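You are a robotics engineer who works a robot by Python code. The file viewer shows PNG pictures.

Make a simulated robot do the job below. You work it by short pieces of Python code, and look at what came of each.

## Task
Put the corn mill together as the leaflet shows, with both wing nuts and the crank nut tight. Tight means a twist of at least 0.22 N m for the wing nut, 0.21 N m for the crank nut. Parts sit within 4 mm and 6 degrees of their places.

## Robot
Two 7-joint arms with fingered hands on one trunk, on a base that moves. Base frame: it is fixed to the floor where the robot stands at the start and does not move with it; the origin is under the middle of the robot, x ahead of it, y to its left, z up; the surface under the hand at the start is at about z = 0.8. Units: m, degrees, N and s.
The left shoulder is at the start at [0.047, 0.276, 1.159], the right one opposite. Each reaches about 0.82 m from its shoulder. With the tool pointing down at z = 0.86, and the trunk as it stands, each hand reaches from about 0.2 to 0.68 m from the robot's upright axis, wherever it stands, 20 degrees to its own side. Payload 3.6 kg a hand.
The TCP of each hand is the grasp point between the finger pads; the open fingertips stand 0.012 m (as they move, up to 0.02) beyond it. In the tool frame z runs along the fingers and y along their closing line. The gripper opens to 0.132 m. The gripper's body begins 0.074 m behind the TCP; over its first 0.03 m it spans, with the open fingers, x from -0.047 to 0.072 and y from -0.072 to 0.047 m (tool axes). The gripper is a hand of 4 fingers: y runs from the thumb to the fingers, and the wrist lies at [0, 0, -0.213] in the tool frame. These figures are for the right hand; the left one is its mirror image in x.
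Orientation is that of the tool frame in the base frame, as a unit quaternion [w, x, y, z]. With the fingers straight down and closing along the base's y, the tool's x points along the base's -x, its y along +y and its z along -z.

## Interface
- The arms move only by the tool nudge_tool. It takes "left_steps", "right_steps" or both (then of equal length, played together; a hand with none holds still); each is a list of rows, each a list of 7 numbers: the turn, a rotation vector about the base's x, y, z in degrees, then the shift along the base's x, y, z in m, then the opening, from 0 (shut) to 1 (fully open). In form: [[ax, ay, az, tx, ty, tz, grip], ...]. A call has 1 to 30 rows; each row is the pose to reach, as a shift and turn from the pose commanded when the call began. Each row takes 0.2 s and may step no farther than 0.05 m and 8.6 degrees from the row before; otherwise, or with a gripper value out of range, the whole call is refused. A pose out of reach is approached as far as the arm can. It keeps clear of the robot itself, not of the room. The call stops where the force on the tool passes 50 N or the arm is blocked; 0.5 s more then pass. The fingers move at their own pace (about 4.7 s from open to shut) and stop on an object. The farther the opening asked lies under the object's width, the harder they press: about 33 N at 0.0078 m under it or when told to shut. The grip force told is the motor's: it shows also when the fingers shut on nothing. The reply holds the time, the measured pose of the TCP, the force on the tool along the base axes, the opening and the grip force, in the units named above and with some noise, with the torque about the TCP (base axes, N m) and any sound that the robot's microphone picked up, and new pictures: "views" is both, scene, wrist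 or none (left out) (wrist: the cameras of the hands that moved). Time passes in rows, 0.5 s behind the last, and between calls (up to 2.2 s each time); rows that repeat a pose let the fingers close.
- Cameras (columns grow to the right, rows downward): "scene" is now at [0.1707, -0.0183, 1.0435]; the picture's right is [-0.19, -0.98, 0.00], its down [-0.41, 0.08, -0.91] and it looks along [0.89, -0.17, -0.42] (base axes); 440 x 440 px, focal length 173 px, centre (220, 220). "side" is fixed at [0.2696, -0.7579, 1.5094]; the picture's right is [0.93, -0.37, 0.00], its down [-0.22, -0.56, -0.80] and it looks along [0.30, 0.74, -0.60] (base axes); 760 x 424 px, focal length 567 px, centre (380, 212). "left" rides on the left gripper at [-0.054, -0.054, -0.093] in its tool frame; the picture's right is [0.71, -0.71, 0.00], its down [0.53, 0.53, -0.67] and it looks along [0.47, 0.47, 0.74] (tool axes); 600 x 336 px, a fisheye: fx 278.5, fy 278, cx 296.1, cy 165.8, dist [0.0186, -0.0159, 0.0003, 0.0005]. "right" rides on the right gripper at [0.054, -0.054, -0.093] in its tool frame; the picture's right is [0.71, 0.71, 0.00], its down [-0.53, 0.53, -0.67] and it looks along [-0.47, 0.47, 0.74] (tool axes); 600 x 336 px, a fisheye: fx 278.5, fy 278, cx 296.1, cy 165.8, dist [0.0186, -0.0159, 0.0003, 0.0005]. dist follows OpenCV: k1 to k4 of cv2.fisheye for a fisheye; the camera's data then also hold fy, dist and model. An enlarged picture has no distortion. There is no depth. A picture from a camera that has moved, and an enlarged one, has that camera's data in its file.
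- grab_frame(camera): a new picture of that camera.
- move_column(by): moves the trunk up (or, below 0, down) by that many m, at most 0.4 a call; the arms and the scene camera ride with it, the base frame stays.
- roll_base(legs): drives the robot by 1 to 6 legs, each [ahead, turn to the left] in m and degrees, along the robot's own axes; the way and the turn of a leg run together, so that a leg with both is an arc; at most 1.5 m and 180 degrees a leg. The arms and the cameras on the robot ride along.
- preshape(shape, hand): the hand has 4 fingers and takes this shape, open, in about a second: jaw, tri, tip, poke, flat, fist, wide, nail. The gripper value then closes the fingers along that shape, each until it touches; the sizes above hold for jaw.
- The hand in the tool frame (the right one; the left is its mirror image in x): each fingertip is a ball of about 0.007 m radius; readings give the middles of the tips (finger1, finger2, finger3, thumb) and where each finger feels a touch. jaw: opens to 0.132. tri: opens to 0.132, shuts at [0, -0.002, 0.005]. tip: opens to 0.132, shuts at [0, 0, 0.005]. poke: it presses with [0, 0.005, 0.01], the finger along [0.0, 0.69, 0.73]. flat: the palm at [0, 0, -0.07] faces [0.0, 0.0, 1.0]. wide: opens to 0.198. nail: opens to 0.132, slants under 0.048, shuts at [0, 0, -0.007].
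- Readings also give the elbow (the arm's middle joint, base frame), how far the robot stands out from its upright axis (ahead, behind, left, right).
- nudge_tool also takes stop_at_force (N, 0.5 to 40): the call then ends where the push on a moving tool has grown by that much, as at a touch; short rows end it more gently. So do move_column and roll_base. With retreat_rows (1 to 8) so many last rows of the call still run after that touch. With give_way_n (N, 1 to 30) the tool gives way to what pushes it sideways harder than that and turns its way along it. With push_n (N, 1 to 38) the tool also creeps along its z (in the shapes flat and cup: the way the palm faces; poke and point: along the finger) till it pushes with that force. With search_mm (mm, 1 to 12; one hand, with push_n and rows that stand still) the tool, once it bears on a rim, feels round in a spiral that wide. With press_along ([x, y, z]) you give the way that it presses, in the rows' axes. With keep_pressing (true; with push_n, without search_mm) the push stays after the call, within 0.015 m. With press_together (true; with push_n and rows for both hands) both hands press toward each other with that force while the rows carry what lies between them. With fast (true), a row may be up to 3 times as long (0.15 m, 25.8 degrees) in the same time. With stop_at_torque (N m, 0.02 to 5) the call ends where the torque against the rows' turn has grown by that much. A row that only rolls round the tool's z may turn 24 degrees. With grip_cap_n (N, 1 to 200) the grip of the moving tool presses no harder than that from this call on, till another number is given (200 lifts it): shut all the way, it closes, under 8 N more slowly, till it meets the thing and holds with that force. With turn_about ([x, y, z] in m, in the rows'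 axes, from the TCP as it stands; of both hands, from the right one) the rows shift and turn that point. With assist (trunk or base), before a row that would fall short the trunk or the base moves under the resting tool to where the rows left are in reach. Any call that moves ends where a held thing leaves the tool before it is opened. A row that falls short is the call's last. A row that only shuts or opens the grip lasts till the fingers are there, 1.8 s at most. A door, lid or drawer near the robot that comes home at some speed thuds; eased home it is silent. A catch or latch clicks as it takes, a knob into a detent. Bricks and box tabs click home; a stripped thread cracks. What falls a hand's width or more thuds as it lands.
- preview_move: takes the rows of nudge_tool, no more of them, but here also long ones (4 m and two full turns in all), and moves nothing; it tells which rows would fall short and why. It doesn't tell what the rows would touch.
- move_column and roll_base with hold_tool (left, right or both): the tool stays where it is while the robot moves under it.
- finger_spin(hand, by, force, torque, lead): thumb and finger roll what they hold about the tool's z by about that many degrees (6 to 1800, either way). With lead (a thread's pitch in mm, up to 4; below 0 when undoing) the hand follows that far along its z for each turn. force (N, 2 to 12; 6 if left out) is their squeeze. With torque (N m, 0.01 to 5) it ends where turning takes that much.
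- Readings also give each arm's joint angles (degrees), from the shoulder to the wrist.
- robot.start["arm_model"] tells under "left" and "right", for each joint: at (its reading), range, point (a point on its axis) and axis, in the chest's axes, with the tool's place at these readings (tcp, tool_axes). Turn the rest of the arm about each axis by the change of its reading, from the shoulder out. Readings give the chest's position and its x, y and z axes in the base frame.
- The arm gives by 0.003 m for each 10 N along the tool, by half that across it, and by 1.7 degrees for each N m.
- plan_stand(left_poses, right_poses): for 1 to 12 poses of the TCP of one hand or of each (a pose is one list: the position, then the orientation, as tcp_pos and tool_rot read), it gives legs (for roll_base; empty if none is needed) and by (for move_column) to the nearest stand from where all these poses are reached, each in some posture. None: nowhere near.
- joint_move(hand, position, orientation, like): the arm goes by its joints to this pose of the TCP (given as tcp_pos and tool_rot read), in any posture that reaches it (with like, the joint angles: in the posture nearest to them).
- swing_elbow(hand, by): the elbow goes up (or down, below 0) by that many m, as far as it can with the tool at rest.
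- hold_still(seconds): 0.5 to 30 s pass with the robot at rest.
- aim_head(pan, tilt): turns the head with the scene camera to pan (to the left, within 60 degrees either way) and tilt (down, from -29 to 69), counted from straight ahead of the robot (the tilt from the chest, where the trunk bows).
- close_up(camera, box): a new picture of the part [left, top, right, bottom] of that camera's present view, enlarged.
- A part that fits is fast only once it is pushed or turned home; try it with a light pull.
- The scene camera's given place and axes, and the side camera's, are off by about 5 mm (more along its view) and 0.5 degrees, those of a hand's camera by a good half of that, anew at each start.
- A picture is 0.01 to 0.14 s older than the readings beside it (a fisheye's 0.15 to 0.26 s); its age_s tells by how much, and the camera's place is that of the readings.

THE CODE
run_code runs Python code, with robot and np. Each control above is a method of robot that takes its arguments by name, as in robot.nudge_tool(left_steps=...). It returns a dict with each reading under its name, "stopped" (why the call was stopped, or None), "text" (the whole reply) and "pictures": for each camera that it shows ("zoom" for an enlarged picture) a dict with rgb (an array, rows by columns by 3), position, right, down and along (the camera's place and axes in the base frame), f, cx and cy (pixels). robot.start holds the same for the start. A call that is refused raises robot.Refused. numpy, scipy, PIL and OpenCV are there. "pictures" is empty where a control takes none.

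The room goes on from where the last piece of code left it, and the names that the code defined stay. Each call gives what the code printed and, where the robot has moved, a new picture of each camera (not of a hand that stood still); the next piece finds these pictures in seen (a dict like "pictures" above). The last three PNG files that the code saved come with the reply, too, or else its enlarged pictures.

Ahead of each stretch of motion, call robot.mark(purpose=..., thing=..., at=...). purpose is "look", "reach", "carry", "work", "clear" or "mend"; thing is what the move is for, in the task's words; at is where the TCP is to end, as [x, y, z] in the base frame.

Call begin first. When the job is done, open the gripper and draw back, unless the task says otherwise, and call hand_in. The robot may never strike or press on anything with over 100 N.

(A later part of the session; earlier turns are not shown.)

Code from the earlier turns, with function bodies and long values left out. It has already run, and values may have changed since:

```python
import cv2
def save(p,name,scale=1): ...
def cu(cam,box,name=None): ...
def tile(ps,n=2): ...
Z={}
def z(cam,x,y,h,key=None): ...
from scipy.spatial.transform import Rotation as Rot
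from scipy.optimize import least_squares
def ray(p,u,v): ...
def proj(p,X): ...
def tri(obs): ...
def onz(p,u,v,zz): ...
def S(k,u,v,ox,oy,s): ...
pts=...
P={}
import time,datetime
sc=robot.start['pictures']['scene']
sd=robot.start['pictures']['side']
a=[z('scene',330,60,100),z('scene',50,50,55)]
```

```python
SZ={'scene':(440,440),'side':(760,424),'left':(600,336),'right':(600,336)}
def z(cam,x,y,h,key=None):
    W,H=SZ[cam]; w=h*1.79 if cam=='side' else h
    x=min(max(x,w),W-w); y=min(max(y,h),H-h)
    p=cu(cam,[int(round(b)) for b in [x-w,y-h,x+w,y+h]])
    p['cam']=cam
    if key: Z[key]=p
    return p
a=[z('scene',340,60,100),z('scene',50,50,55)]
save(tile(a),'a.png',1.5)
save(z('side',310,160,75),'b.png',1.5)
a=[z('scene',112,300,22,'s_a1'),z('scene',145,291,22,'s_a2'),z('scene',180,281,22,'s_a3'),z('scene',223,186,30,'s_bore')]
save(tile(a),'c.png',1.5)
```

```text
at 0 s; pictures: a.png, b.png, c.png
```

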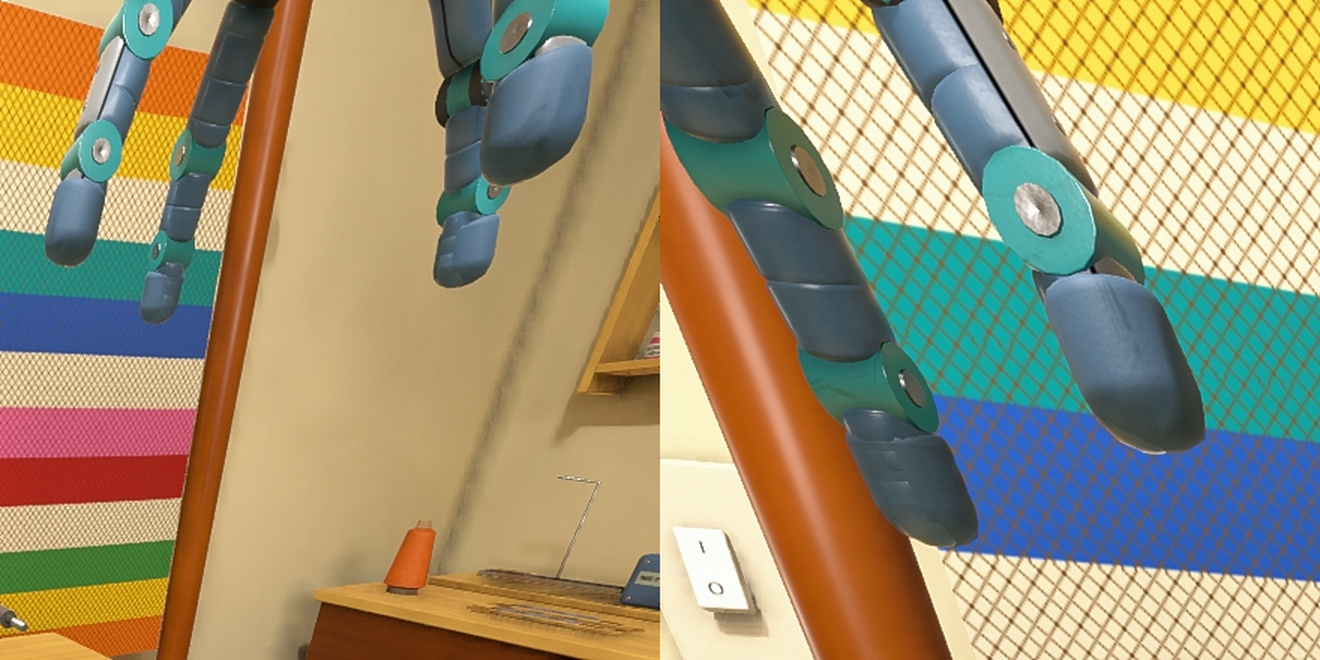

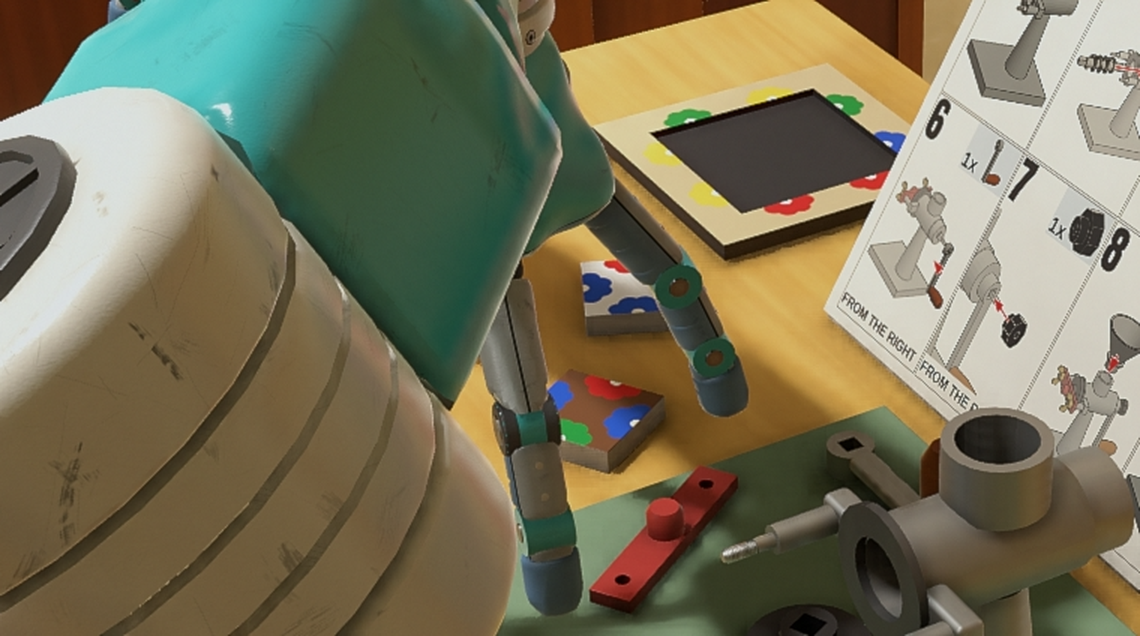

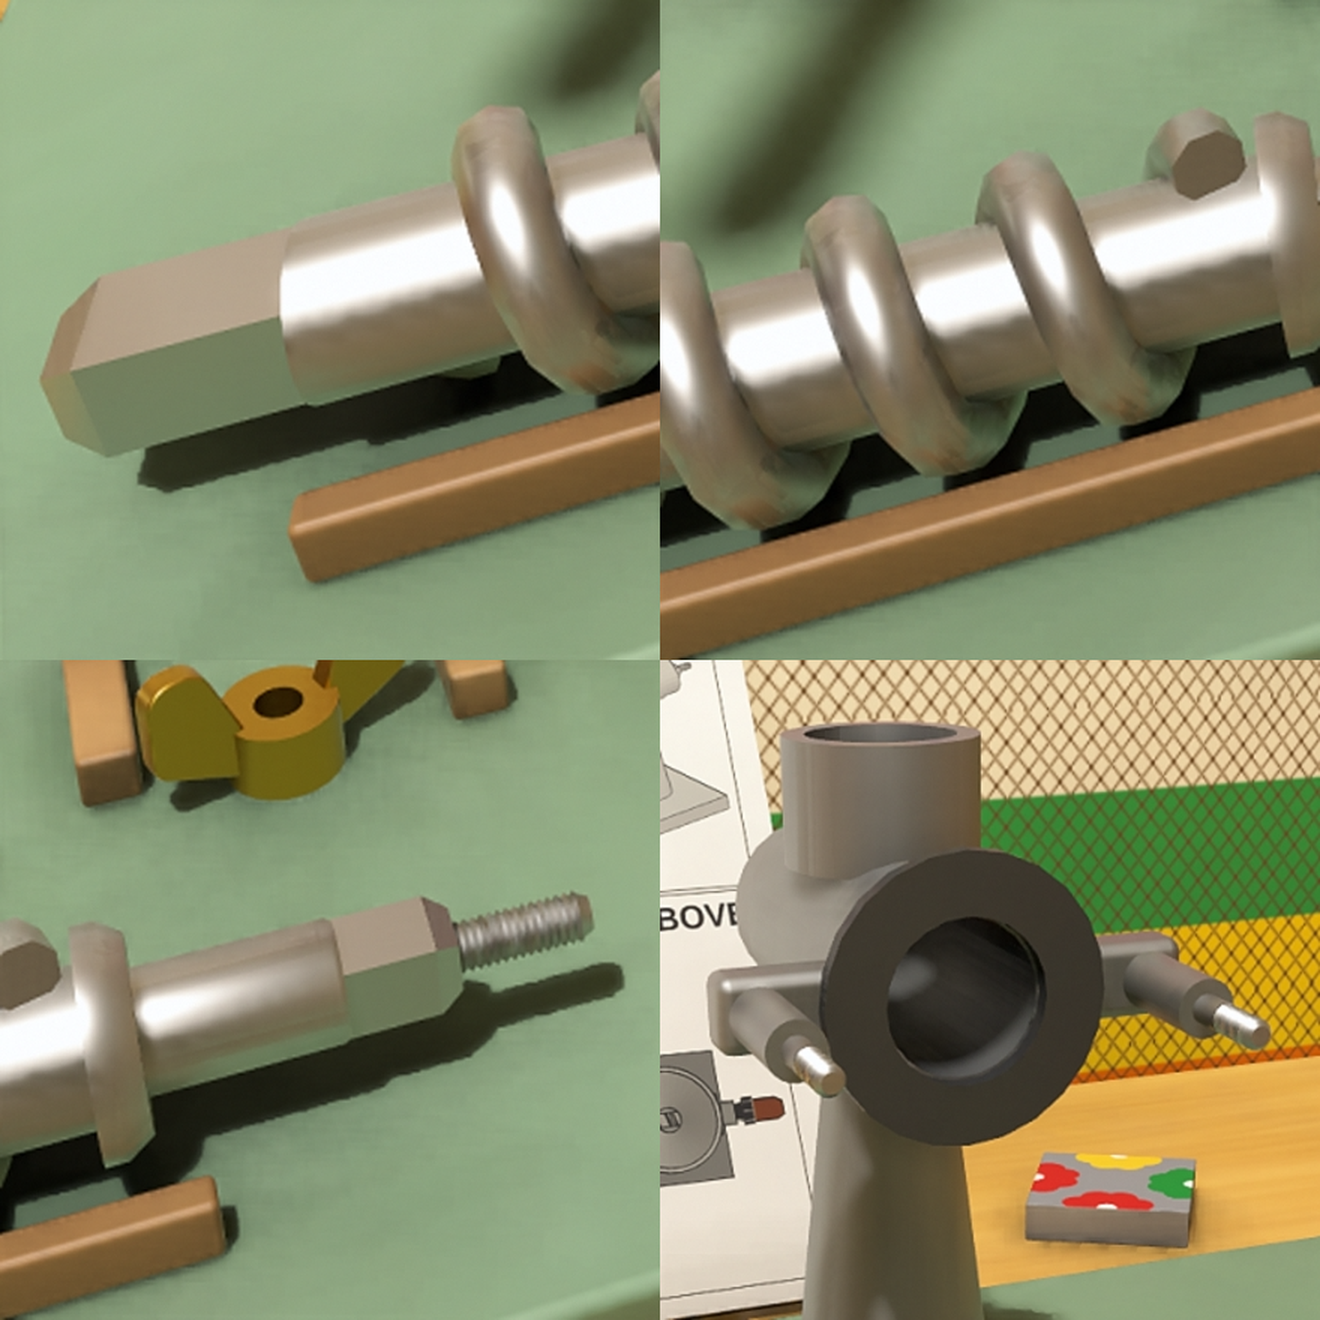

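```python
a=[z('side',395,213,38,'d_m1'),z('side',398,275,40,'d_m2')]
save(tile(a,1),'a.png',2)
a=[z('right',255,175,40,'r_m1'),z('right',381,125,34,'r_a1')]
save(tile(a),'b.png',1.5)
a=[z('side',483,214,30,'d_l10'),z('side',462,195,30,'d_l9')]
save(tile(a,1),'c.png',1.5)
```

```text
at 0 s; pictures: a.png, b.png, c.png
```

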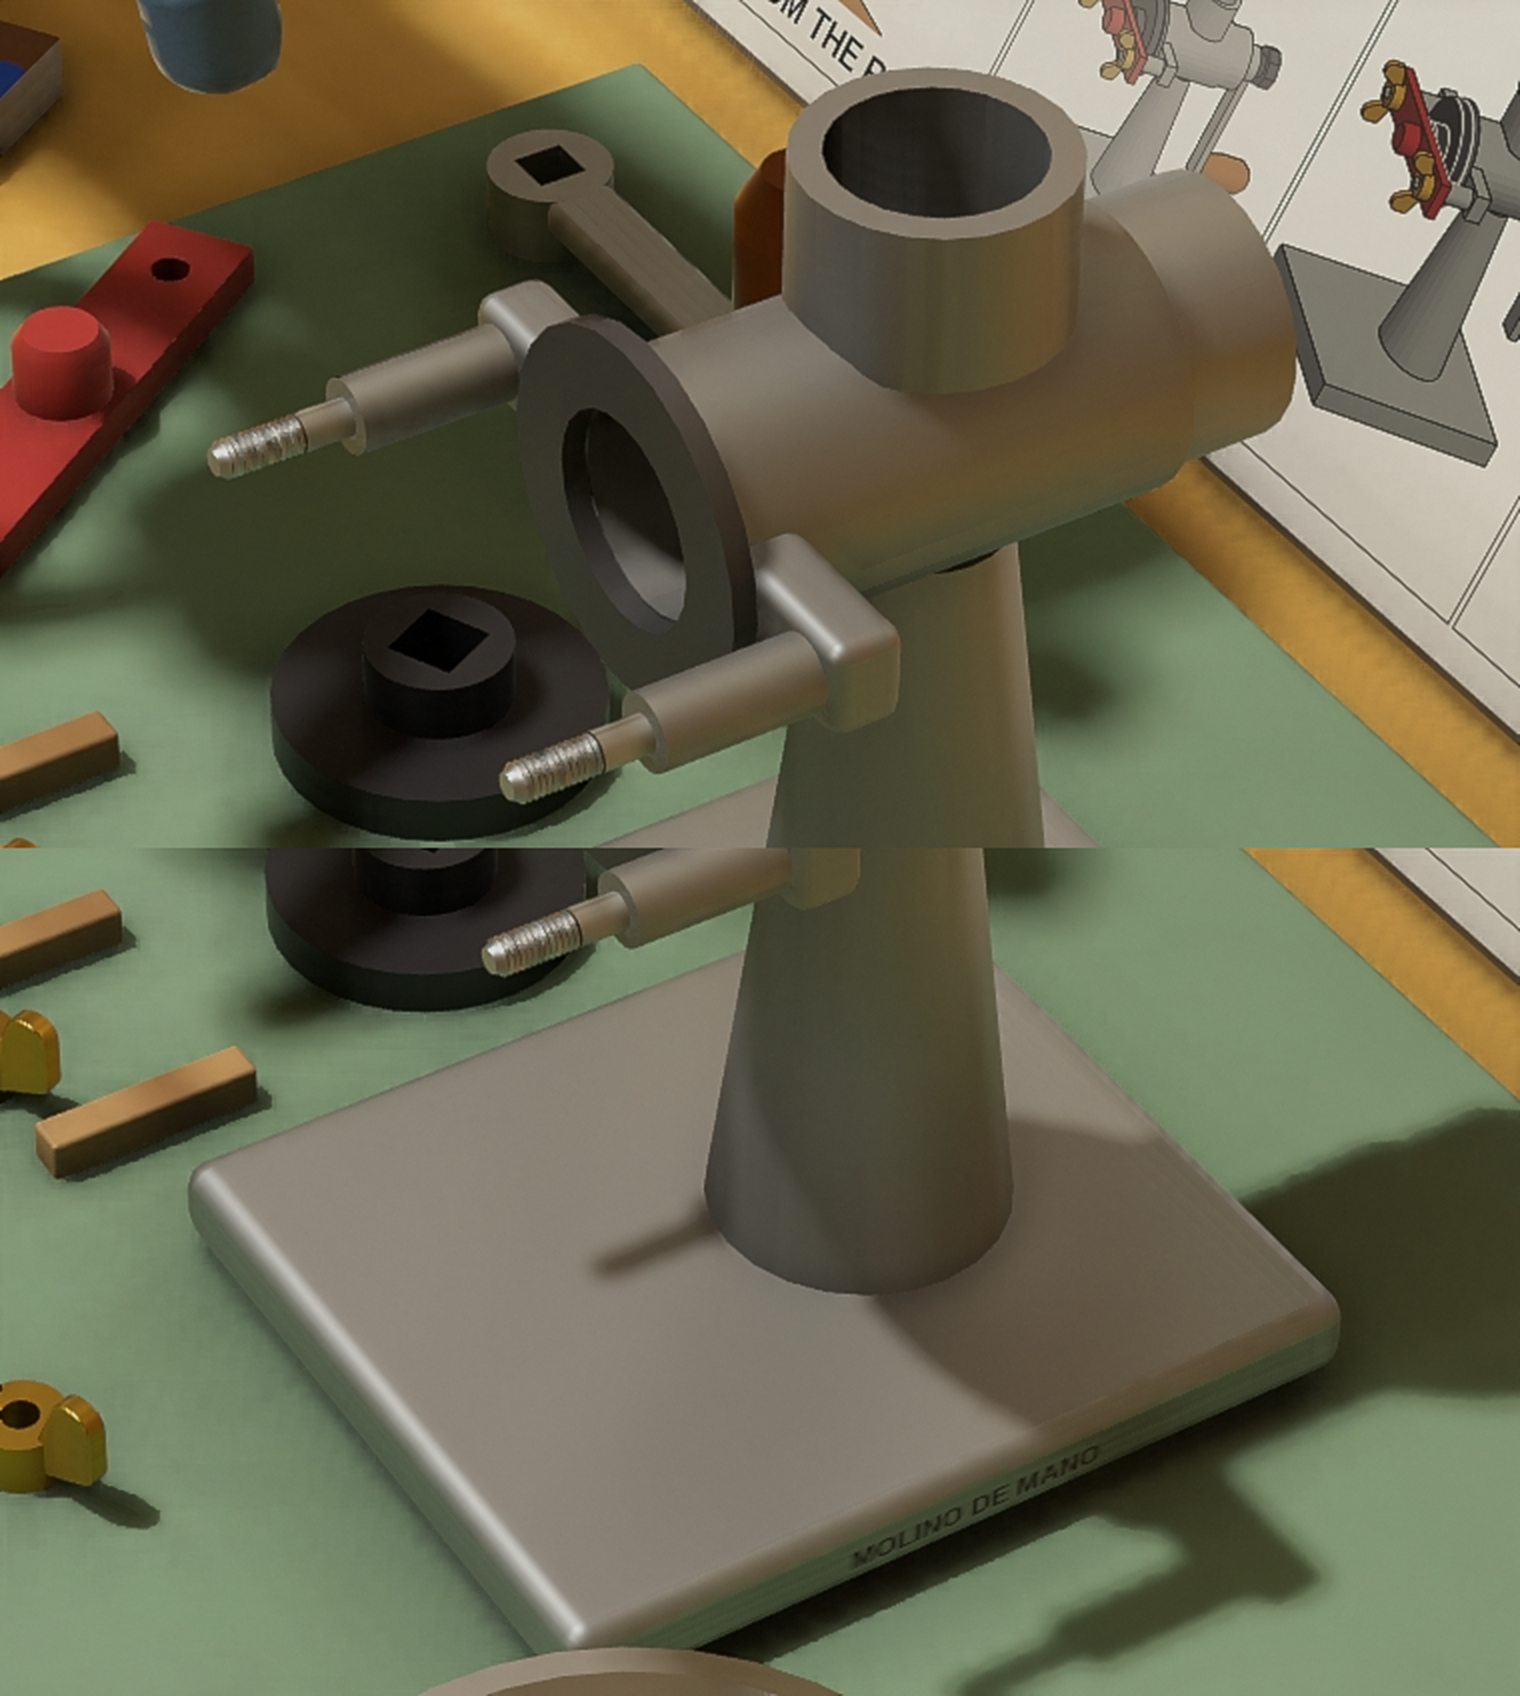

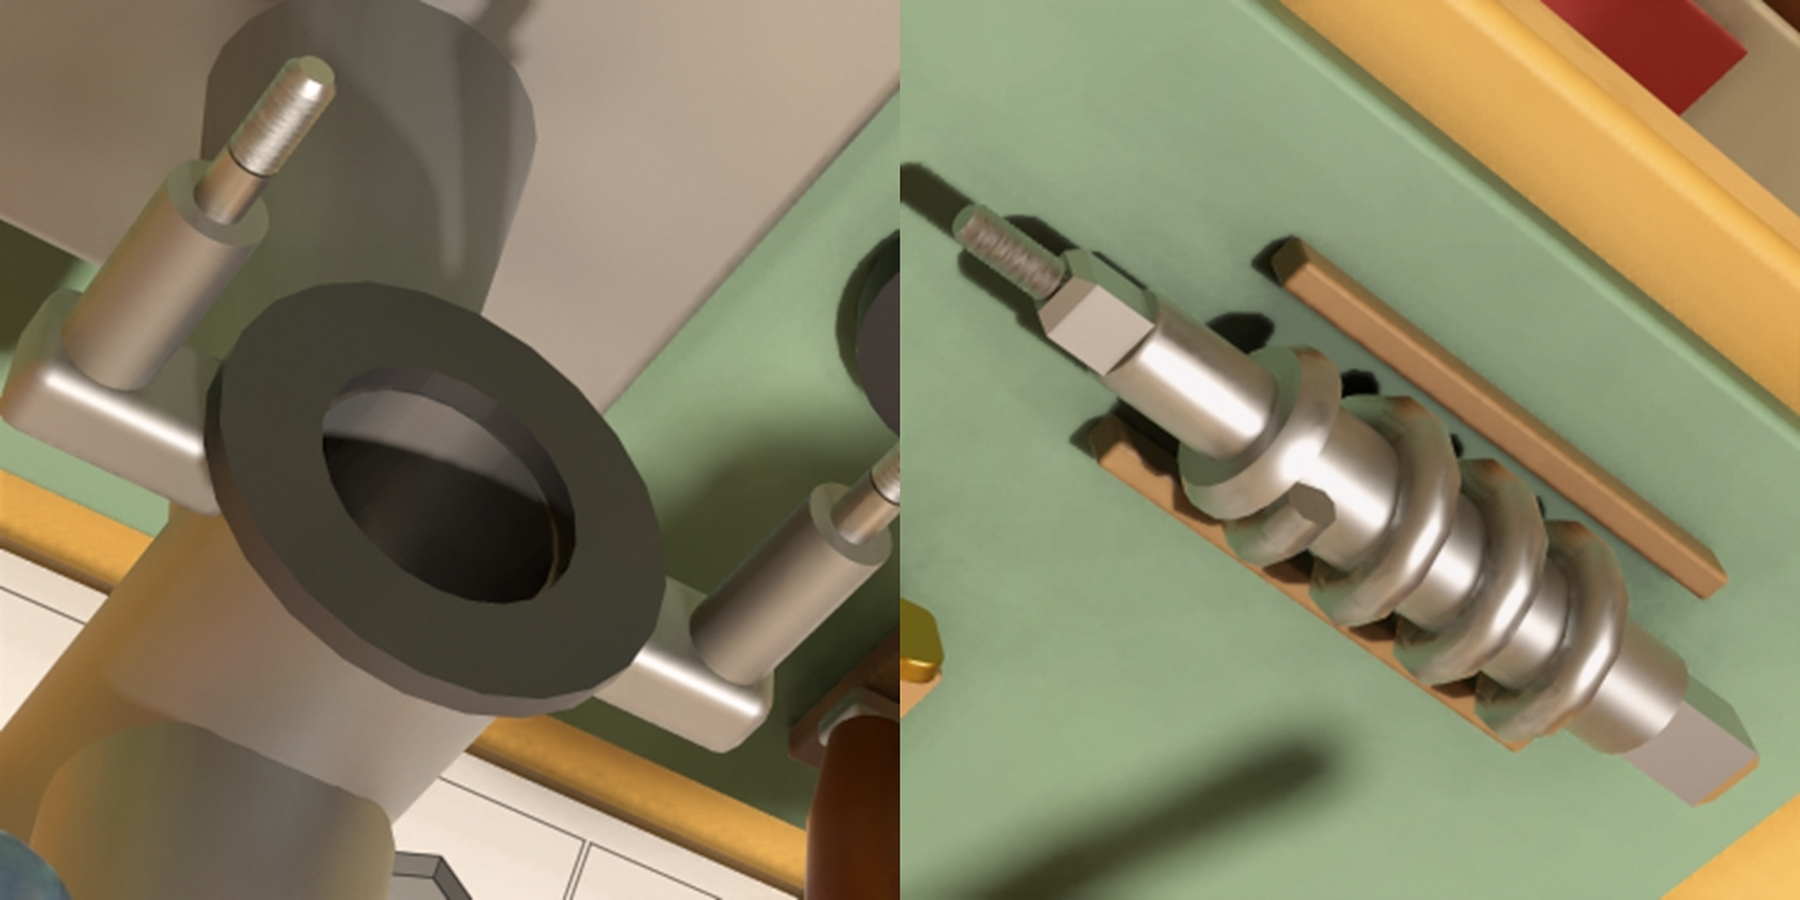

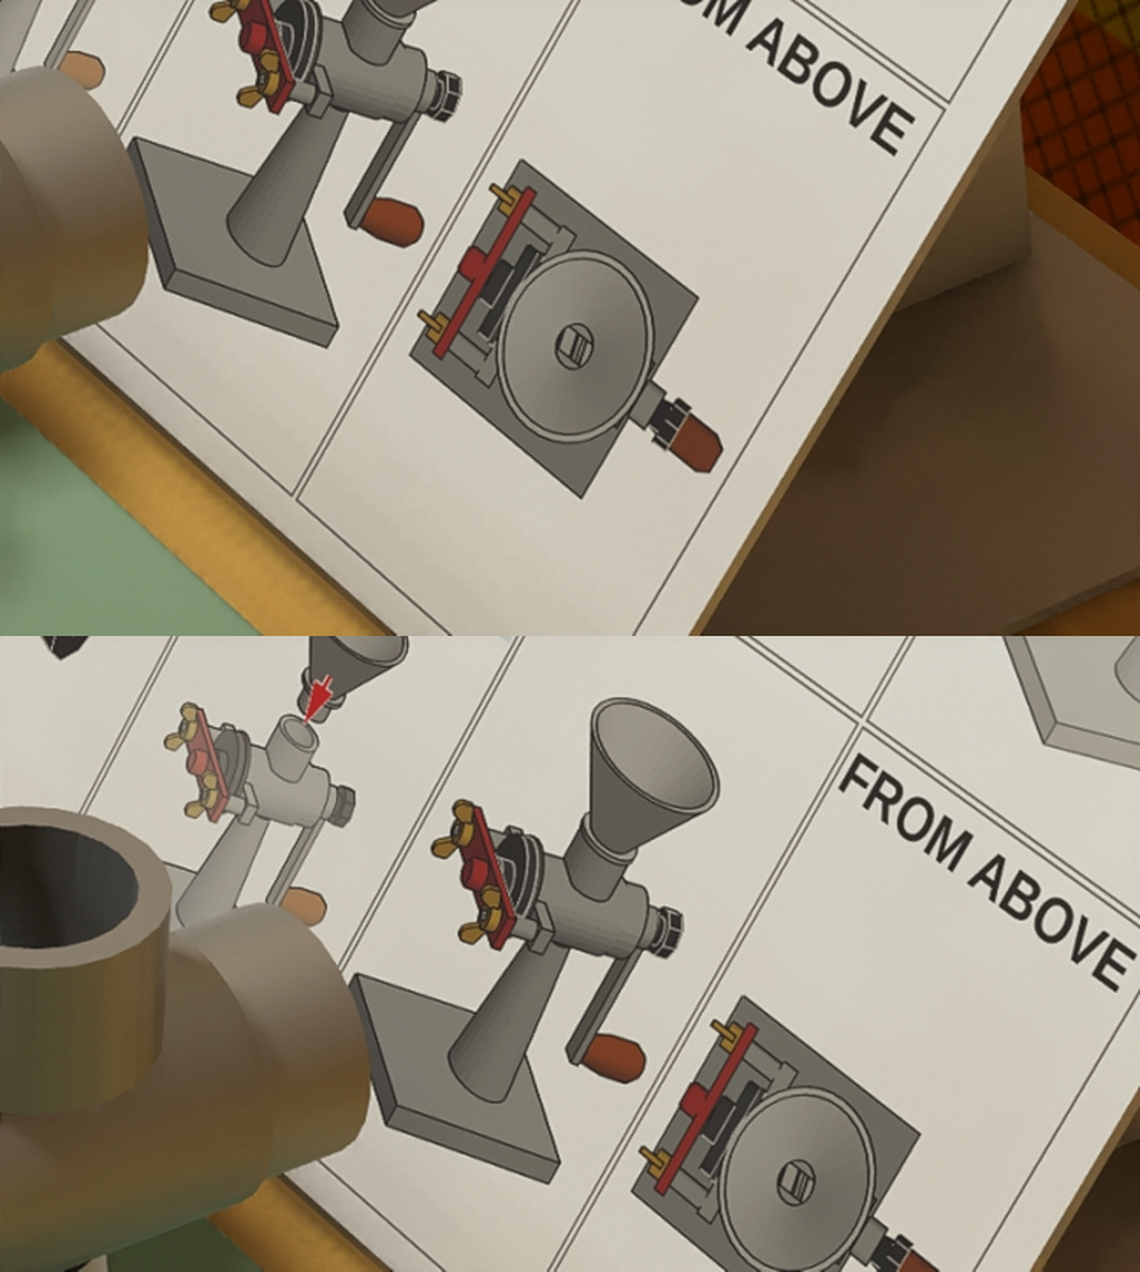

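```python
def q2R(q): return Rot.from_quat([q[1],q[2],q[3],q[0]]).as_matrix()
def R2q(R):
    q=Rot.from_matrix(R).as_quat(); return [float(q[3]),float(q[0]),float(q[1]),float(q[2])]
def Rz(d): return Rot.from_euler('z',d,degrees=True).as_matrix()
def Ry(d): return Rot.from_euler('y',d,degrees=True).as_matrix()
def Rx(d): return Rot.from_euler('x',d,degrees=True).as_matrix()
R0=np.diag([-1.,1,-1])
def down(yaw): return Rz(yaw)@R0
def horiz(psi,roll): return Rz(psi)@Ry(-90)@R0@Rz(roll)
def pose(p,R): return [float(x) for x in p]+R2q(R)
tests={
'L crank hub':dict(left_poses=[pose([0.631,0.165,0.825],down(0))]),
'L crank handle':dict(left_poses=[pose([0.648,0.081,0.85],down(0))]),
'R crank hub':dict(right_poses=[pose([0.631,0.165,0.825],down(0))]),
'R bar':dict(right_poses=[pose([0.524,0.137,0.825],down(0))]),
'R disc':dict(right_poses=[pose([0.558,0.031,0.825],down(0))]),
'R socket':dict(right_poses=[pose([0.593,-0.083,0.99],down(0))]),
'L socket':dict(left_poses=[pose([0.593,-0.083,0.99],down(0))]),
'L cn':dict(left_poses=[pose([0.421,-0.169,0.825],down(0))]),
'L front':dict(left_poses=[pose([0.48,-0.145,0.948],horiz(9.5,0))]),
'R front':dict(right_poses=[pose([0.46,-0.06,0.948],horiz(9.5,0))]),
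}
for k,v in tests.items():
    r=robot.plan_stand(**v); print(k,r['text'] if isinstance(r,dict) else r)
a=[z('left',420,80,80,'l_base'),z('left',530,150,70),z('right',420,40,40,'r_base'),z('left',200,100,100)]
save(tile(a),'a.png',1)
```

```text
L crank hub legs: [[0.0, -90.0], [0.075, 0.0], [0.0, 60.0]]
by: 0.0
L crank handle legs: [[0.0, -90.0], [0.075, 0.0], [0.0, 60.0]]
by: 0.0
R crank hub legs: [[0.0, 60.0]]
by: 0.0
R bar legs: [[0.0, 30.0]]
by: -0.1
R disc legs: [[0.0, 30.0]]
by: 0.0
R socket legs: [[0.0, 30.0]]
by: 0.0
L socket legs: [[0.0, -90.0], [0.075, 0.0], [0.0, 60.0]]
by: 0.0
L cn legs: [[0.0, -90.0], [0.075, 0.0], [0.0, 75.0]]
by: 0.0
L front legs: [[0.0, 45.0], [-0.1061, 0.0], [0.0, -60.0]]
by: 0.0
R front legs: []
by: 0.0
at 0 s; pictures: scene, side, a.png
```

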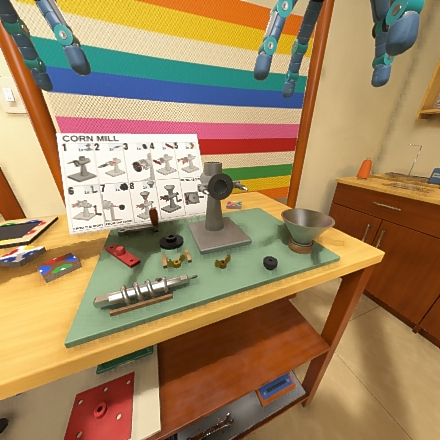

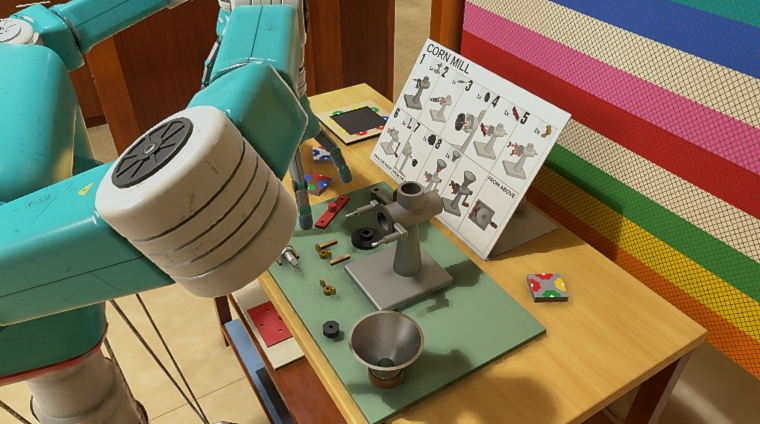

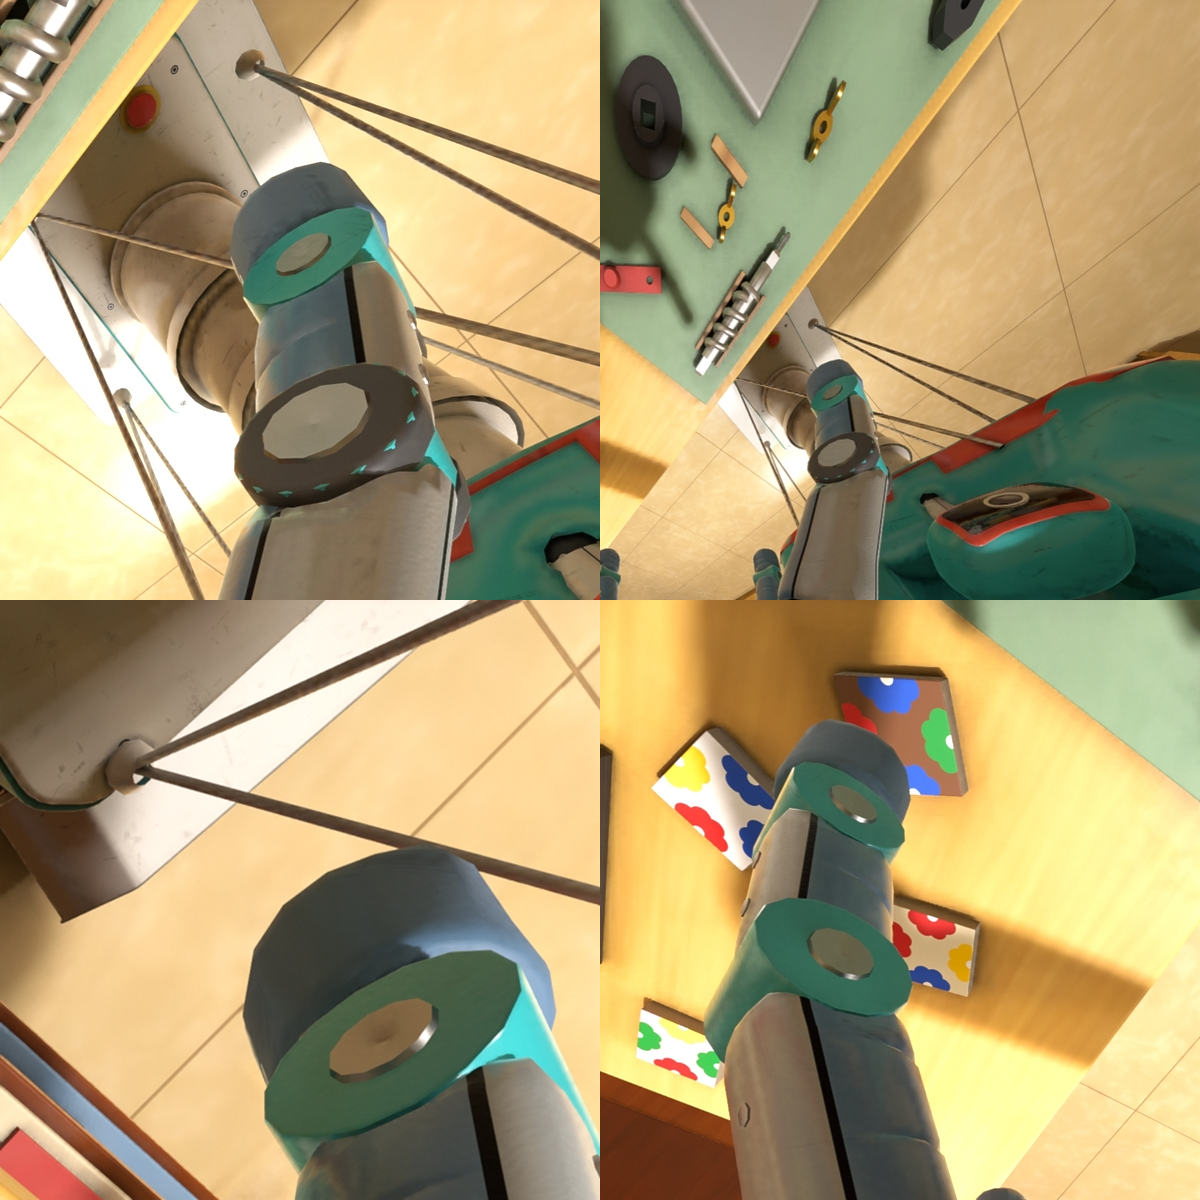

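```python
for zz in (0.15,0.25,0.35):
    print(zz,onz(Z['r_base'],62,322,zz),onz(Z['r_base'],137,288,zz),onz(Z['r_base'],420,45,zz),onz(Z['r_base'],130,168,zz),onz(Z['l_base'],250,65,zz),onz(Z['l_base'],38,218,zz),onz(Z['l_base'],122,397,zz))
print(tri([(Z['r_base'],130,168),(Z['l_base'],38,218)]))
ST=dict(robot.start)
def cur(h): return np.array(ST[h+'_tcp_pos']),q2R(ST[h+'_tool_rot'])
def prev(h,poses):
    p0,Rr=cur(h);rows=[]
    for p,R in poses:
        rows.append([float(x) for x in list(Rot.from_matrix(R@Rr.T).as_rotvec(degrees=True))+list(np.array(p)-p0)+[1]])
    try:
        r=robot.preview_move(**{h+'_steps':rows}); return r['text']
    except robot.Refused as e: return 'REF '+str(e)
print(prev('right',[([0.593,-0.083,1.08],down(0)),([0.593,-0.083,0.985],down(0))]))
print(prev('left',[([0.631,0.165,0.95],down(0)),([0.631,0.165,0.825],down(0))]))
print(prev('left',[([0.558,0.031,0.95],down(0)),([0.558,0.031,0.825],down(0))]))
print(prev('left',[([0.55,0.0,0.948],horiz(-60,0))]))
print(prev('right',[([0.48,-0.06,0.948],horiz(9.5,0))]))
print(prev('right',[([0.524,0.137,0.9],down(0)),([0.524,0.137,0.825],down(0))]))
```

```text
0.15 [0.2565 0.1966 0.15  ] [0.2068 0.2152 0.15  ] [0.0069 0.2176 0.15  ] [0.1733 0.1459 0.15  ] [ 0.0901 -0.1827  0.15  ] [0.1395 0.1069 0.15  ] [-0.1788  0.1696  0.15  ]
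0.25 [0.2629 0.156  0.25  ] [0.2179 0.1728 0.25  ] [0.0369 0.1751 0.25  ] [0.1875 0.1102 0.25  ] [ 0.1241 -0.1573  0.25  ] [0.1688 0.1049 0.25  ] [-0.1194  0.1617  0.25  ]
0.35 [0.2692 0.1155 0.35  ] [0.2289 0.1305 0.35  ] [0.0668 0.1326 0.35  ] [0.2017 0.0744 0.35  ] [ 0.158  -0.1319  0.35  ] [0.1981 0.1029 0.35  ] [-0.06    0.1537  0.35  ]
(array([0.1858, 0.1013, 0.2847]), [7.2, 7.2])
every row is in reach
right fingertips at the last pose, as now bent (base frame): [[0.52, -0.082, 0.982], [0.592, -0.01, 0.982], [0.664, -0.082, 0.982], [0.592, -0.155, 0.982]]
left hand would fall short: row 2 (row 2: the arm is stretched; short by 0.008 m and 0.0 degrees; another posture of the arm reaches the last pose; with assist the robot looks for a place from which the rows are in reach)
left fingertips at the last pose, as now bent (base frame): [[0.703, 0.165, 0.822], [0.63, 0.238, 0.821], [0.557, 0.165, 0.821], [0.63, 0.092, 0.821]]
every row is in reach
left fingertips at the last pose, as now bent (base frame): [[0.63, 0.031, 0.822], [0.557, 0.104, 0.821], [0.484, 0.031, 0.821], [0.557, -0.042, 0.821]]
every row is in reach
left fingertips at the last pose, as now bent (base frame): [[0.552, -0.004, 1.022], [0.615, 0.033, 0.949], [0.552, -0.004, 0.876], [0.489, -0.04, 0.949]]
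right hand would fall short: row 1 (row 1: joint 3, 7 at its end (1 is at the shoulder); short by 0.156 m and 63.0 degrees; another posture of the arm reaches the last pose; with assist the robot looks for a place from which the rows are in reach)
right fingertips at the last pose, as now bent (base frame): [[0.484, -0.059, 0.878], [0.472, 0.012, 0.95], [0.484, -0.059, 1.022], [0.496, -0.131, 0.95]]
right hand would fall short: row 1, 2 (row 1: the arm would meet the robot's body; short by 0.065 m and 0.0 degrees; no clear posture reaches the last pose from here; it does with the base 0.2 m ahead and 0.0 to the left; it does with the tool turned by [21.0, -21.0, 0.0] degrees about the base axes; with assist the robot looks for a place from which the rows are in reach)
right fingertips at the last pose, as now bent (base frame): [[0.451, 0.138, 0.822], [0.523, 0.21, 0.822], [0.595, 0.138, 0.822], [0.523, 0.065, 0.822]]
at 0 s; pictures: scene, side
```

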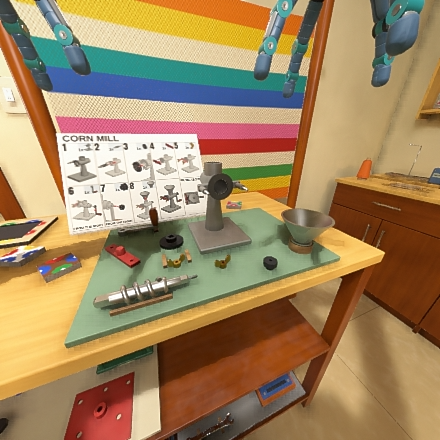

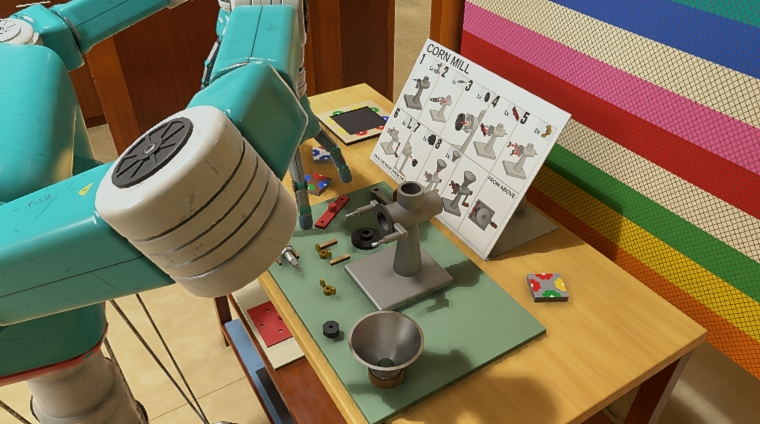

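```python
AM=robot.start['arm_model']
def chest():
    return np.array(ST['chest position']),np.array(ST['chest axes']).T
def fk(h,q,full=False):
    m=AM[h];R=np.eye(3);t=np.zeros(3);ps=[]
    for i in range(7):
        ax=np.array(m['axis'][i]);pt=np.array(m['point'][i])
        ps.append(R@pt+t)
        Ri=Rot.from_rotvec(ax/np.linalg.norm(ax)*np.radians(q[i]-m['at'][i])).as_matrix()
        t=t+R@(pt-Ri@pt);R=R@Ri
    c,C=chest()
    p=c+C@(R@np.array(m['tcp'])+t);Rt=C@R@np.array(m['tool_axes']).T
    if full: return p,Rt,[c+C@x for x in ps]
    return p,Rt
def ik(h,p,R,q0=None,w=0.002):
    q0=np.array(ST[h+'_joint angles'] if q0 is None else q0,float)
    def f(q):
        pp,RR=fk(h,q)
        return np.r_[(pp-p)*100,Rot.from_matrix(RR@R.T).as_rotvec()*20,(q-q0)*w*np.array([1,1,1,1,1,1,0.05])]
    s=least_squares(f,q0)
    return s.x,np.linalg.norm(s.fun[:3])/100
for h in ('left','right'): print(fk(h,ST[h+'_joint angles'],True)[0],fk(h,ST[h+'_joint angles'],True)[2][3])
def pv(h,poses,off=(0,0,0)):
    return prev(h,[(np.array(p)-off,R) for p,R in poses]).split('\n')[0][:330]
for off in [(0,0,0),(0.05,0,0),(0.05,0,0.08),(0.05,0,-0.08)]:
    print('OFF',off)
    for n,p in [('cn',[0.421,-0.169]),('wn2',[0.447,-0.075]),('handle',[0.648,0.081]),('hub',[0.631,0.165]),('aug',[0.388,0.118])]:
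        print(n,pv('left',[(p+[0.95],down(0)),(p+[0.85 if n=='handle' else 0.825],down(0))],np.array(off)))
```

```text
[0.3944 0.1396 1.1154] [0.3259 0.4022 1.2277]
[ 0.3782 -0.1782  1.1157] [ 0.27   -0.4453  1.3018]
OFF (0, 0, 0)
cn left hand would fall short: row 1, 2 (row 1: the arm would meet the other arm; short by 0.092 m and 0.0 degrees; no clear posture reaches the last pose from here; it does with the base 0.1 m ahead and 0.0 to the left and the trunk moved by -0.3; it does with the tool turned by [-15.0, 0.0, 0.0] degrees about the base axes; with 
wn2 every row is in reach
handle left hand would fall short: row 1, 2 (row 1: the arm is stretched; short by 0.03 m and 0.0 degrees; no clear posture reaches the last pose from here; it does with the base 0.1 m ahead and 0.0 to the left; it does with the tool turned by [0.0, -30.0, 0.0] degrees about the base axes; with assist the robot looks for a place from w
hub left hand would fall short: row 2 (row 2: the arm is stretched; short by 0.008 m and 0.0 degrees; another posture of the arm reaches the last pose; with assist the robot looks for a place from which the rows are in reach)
aug every row is in reach
OFF (0.05, 0, 0)
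cn left hand would fall short: row 1, 2 (row 1: the arm would meet the other arm; short by 0.104 m and 0.0 degrees; the last pose is in reach with the trunk moved by -0.4 m; with assist the robot looks for a place from which the rows are in reach)
wn2 left hand would fall short: row 1, 2 (row 1: the arm would meet the other arm; short by 0.014 m and 0.0 degrees; another posture of the arm reaches the last pose; with assist the robot looks for a place from which the rows are in reach)
handle every row is in reach
hub every row is in reach
aug every row is in reach
OFF (0.05, 0, 0.08)
cn left hand would fall short: row 1, 2 (row 1: the arm would meet the other arm; short by 0.137 m and 0.0 degrees; the last pose is in reach with the trunk moved by -0.4 m; with assist the robot looks for a place from which the rows are in reach)
wn2 left hand would fall short: row 1 (row 1: the arm would meet the other arm; short by 0.02 m and 0.0 degrees; another posture of the arm reaches the last pose; with assist the robot looks for a place from which the rows are in reach)
handle left hand would fall short: row 2 (row 2: the arm is stretched; short by 0.019 m and 0.0 degrees; the last pose is in reach with the trunk moved by -0.05 m; with assist the robot looks for a place from which the rows are in reach)
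hub every row is in reach
aug every row is in reach
OFF (0.05, 0, -0.08)
cn left hand would fall short: row 1, 2 (row 1: the arm would meet the other arm; short by 0.069 m and 0.0 degrees; no clear posture reaches the last pose from here; it does with the base 0.1 m ahead and 0.0 to the left and the trunk moved by -0.3; it does with the tool turned by [-30.0, 0.0, 0.0] degrees about the base axes; with 
wn2 left hand would fall short: row 2 (row 2: the arm would meet the other arm; short by 0.083 m and 0.0 degrees; the last pose is in reach with the trunk moved by 0.05 m; with assist the robot looks for a place from which the rows are in reach)
handle every row is in reach
hub every row is in reach
aug every row is in reach
at 0 s; pictures: scene, side
```

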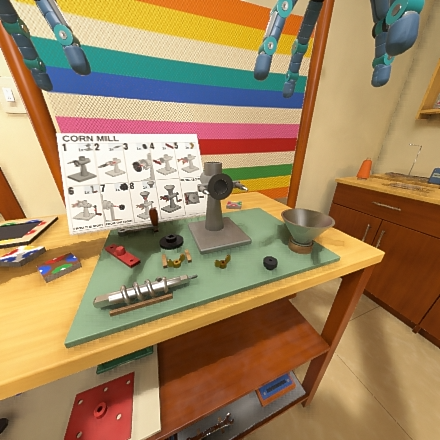

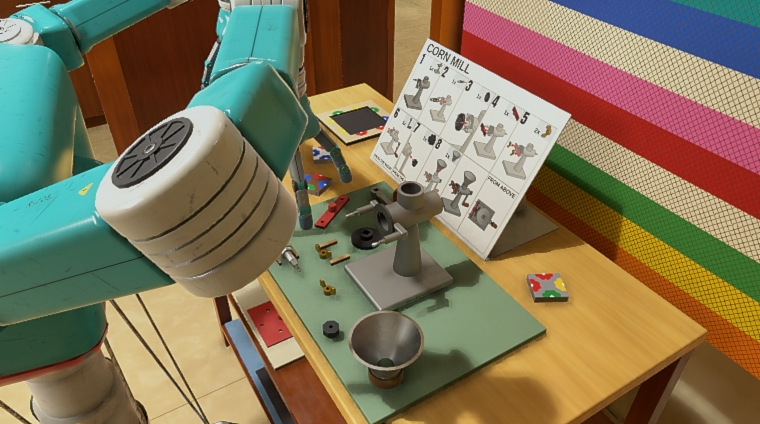

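```python
def mkrow(h,p,R,g=1):
    p0,Rr=cur(h)
    return [float(x) for x in list(Rot.from_matrix(R@Rr.T).as_rotvec(degrees=True))+list(np.array(p)-p0)+[g]]
def feas(h,p,R,st):
    bx,by,hd,dz=st
    pp=Rz(-hd)@(np.array(p)-[bx,by,dz]);RR=Rz(-hd)@R
    o='left' if h=='right' else 'right'
    po,Ro=cur(o); away=mkrow(o,po+[-0.05,0.3 if o=='left' else -0.3,0],Ro)
    t=robot.preview_move(**{h+'_steps':[[0,0,0,0,0,0,1],mkrow(h,pp,RR)],o+'_steps':[away,away]})['text'].split('\n')[0]
    if t.startswith('every'): return 'ok'
    if 'another posture' in t: return 'ap'
    import re
    m=re.search(r'short by ([\d.]+)',t)
    return ('B' if 'body' in t else 'S' if 'stretched' in t else 'O' if 'other arm' in t else 'J')+m.group(1)[1:]
T=[('Raug','right',[0.388,0.118,0.828],down(54)),('Rdisc','right',[0.558,0.031,0.828],down(54)),('Rbar','right',[0.524,0.137,0.828],down(54)),
('Rwn1','right',[0.467,0.015,0.825],down(54)),('RfrL','right',[0.46,-0.063,0.948],horiz(9.5,-90)),('RfrR','right',[0.474,-0.147,0.948],horiz(9.5,-90)),
('Rsock','right',[0.593,-0.083,0.985],down(54)),('Rhub','right',[0.631,0.165,0.825],down(54)),('Lhub','left',[0.631,0.165,0.825],down(0)),('Rcn','right',[0.421,-0.169,0.825],down(54))]
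print([t[0] for t in T])
t0=time.time()
for st in [(0,0,0,0),(0,0,10,0),(0,0,20,0),(0,0,30,0),(0.04,0.004,10,0),(0.04,0.005,15,0),(0.04,0.005,15,0.08),(0,0,20,0.08)]:
    print(st,[feas(h,p,R,st) for n,h,p,R in T],round(time.time()-t0))
```

```text
['Raug', 'Rdisc', 'Rbar', 'Rwn1', 'RfrL', 'RfrR', 'Rsock', 'Rhub', 'Lhub', 'Rcn']
(0, 0, 0, 0) ['ok', 'S.011', 'B.076', 'ok', 'ap', 'ap', 'ok', 'B.176', 'ap', 'ok'] 8
(0, 0, 10, 0) ['ok', 'ok', 'B.005', 'ok', 'ap', 'ap', 'ok', 'S.115', 'S.063', 'ok'] 15
(0, 0, 20, 0) ['ok', 'ok', 'ok', 'ok', 'ap', 'ap', 'ok', 'S.06', 'S.121', 'ok'] 20
(0, 0, 30, 0) ['ok', 'ok', 'ok', 'ok', 'ap', 'J.141', 'ok', 'ok', 'B.183', 'ok'] 25
(0.04, 0.004, 10, 0) ['ok', 'ok', 'ok', 'ok', 'ap', 'ap', 'ok', 'S.08', 'S.018', 'ok'] 31
(0.04, 0.005, 15, 0) ['ok', 'ok', 'ok', 'ok', 'ap', 'ap', 'ok', 'S.049', 'S.049', 'ok'] 38
(0.04, 0.005, 15, 0.08) ['ok', 'ok', 'ok', 'ok', 'ap', 'ap', 'ok', 'S.071', 'S.07', 'ok'] 44
(0, 0, 20, 0.08) ['ok', 'ok', 'ok', 'ok', 'ap', 'ap', 'ok', 'S.082', 'S.146', 'ok'] 50
at 0 s; pictures: scene, side
```

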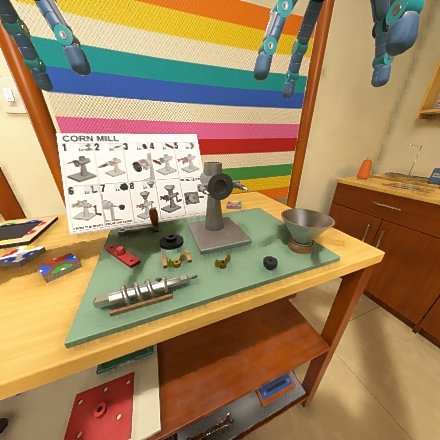

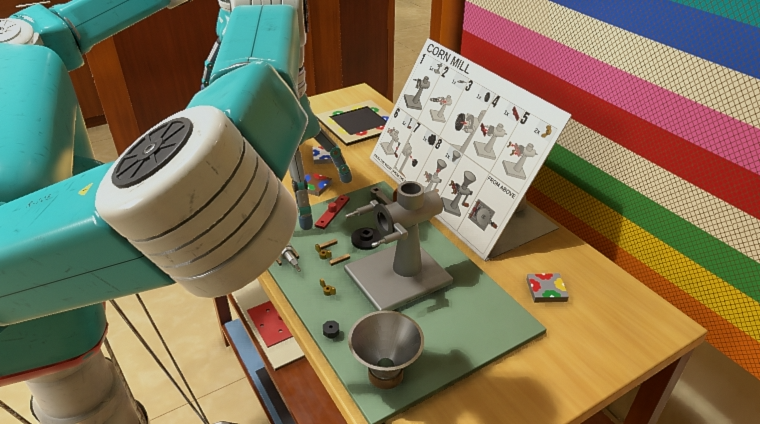

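```python
CE={c:np.zeros(6) for c in SZ}
def cor(p,e=None):
    e=CE[p['cam']] if e is None else e
    M=np.stack([p['right'],p['down'],p['along']],1);U,_,Vt=np.linalg.svd(M);M=U@Vt
    M2=M@Rot.from_rotvec(e[:3]).as_matrix()
    q=dict(p);q.update(position=p['position']+M@e[3:],right=M2[:,0],down=M2[:,1],along=M2[:,2]);return q
def frame(cam):
    p=robot.grab_frame(camera=cam)['pictures'][cam];p['cam']=cam;return p
def projf(p,X):
    if p.get('model')!='fisheye': return proj(p,X)
    d=np.asarray(X)-p['position'];x,y,zz=d@p['right'],d@p['down'],d@p['along']
    r=np.hypot(x,y)+1e-12;th=np.arctan2(r,zz);k=p['dist']
    td=th*(1+k[0]*th**2+k[1]*th**4+k[2]*th**6+k[3]*th**8)
    return np.stack([p['cx']+p['f']*td*x/r,p['cy']+p['fy']*td*y/r],-1)
FR={}
def look(cam,X,half,key=None):
    # close-up centred on a 3D point, half-size in metres
    if FR.get(cam,(None,))[0]!=ST['t']: FR[cam]=(ST['t'],frame(cam))
    f=cor(FR[cam][1]);u,v=projf(f,X)
    d=np.asarray(X)-f['position']
    h=max(6,half*f['f']/(np.linalg.norm(d) if cam in('left','right') else d@f['along']))
    return z(cam,u,v,h,key)
def crop(p,X,half,size=300,marks=(),lines=(),gamma=1):
    # returns image centred on X and a function to map back
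    c=cor(p);u,v=projf(c,X);h=half*c['f']/((np.asarray(X)-c['position'])@c['along'])
    s=size/(2*h)
    q=dict(p);q['f']=p['f']*s;q['cx']=(p['cx']-u)*s+size/2;q['cy']=(p['cy']-v)*s+size/2
    M=np.array([[s,0,(0.5-u)*s+size/2-0.5],[0,s,(0.5-v)*s+size/2-0.5]])
    im=cv2.warpAffine(p['rgb'],M,(size,size),flags=cv2.INTER_CUBIC)
    if gamma!=1: im=(255*(im/255.)**gamma).astype(np.uint8)
    q['rgb']=im
    return q
def gridim(p,step=50):
    im=np.ascontiguousarray(p['rgb'] if isinstance(p,dict) else p).copy()
    for x in range(0,im.shape[1],step):
        for y in range(0,im.shape[0],step): cv2.circle(im,(x,y),1,(0,255,255),-1)
    return im
names=['wn1','wn2','cn','disc','barN','barF','crankH','studL','studR','sock']
C0={}
for cam in SZ:
    for n in names:
        hf=0.022 if n=='sock' else 0.011
        C0[cam,n]=crop(look(cam,P[n],max(hf*1.5,0.03) if cam!='left' else 0.06),P[n],hf,200,gamma=0.6)
save(tile([gridim(C0[c,n]) for c in SZ for n in names[:5]],5),'a.png')
save(tile([gridim(C0[c,n]) for c in SZ for n in names[5:]],5),'b.png')
```

```text
at 0 s; pictures: a.png, b.png
```

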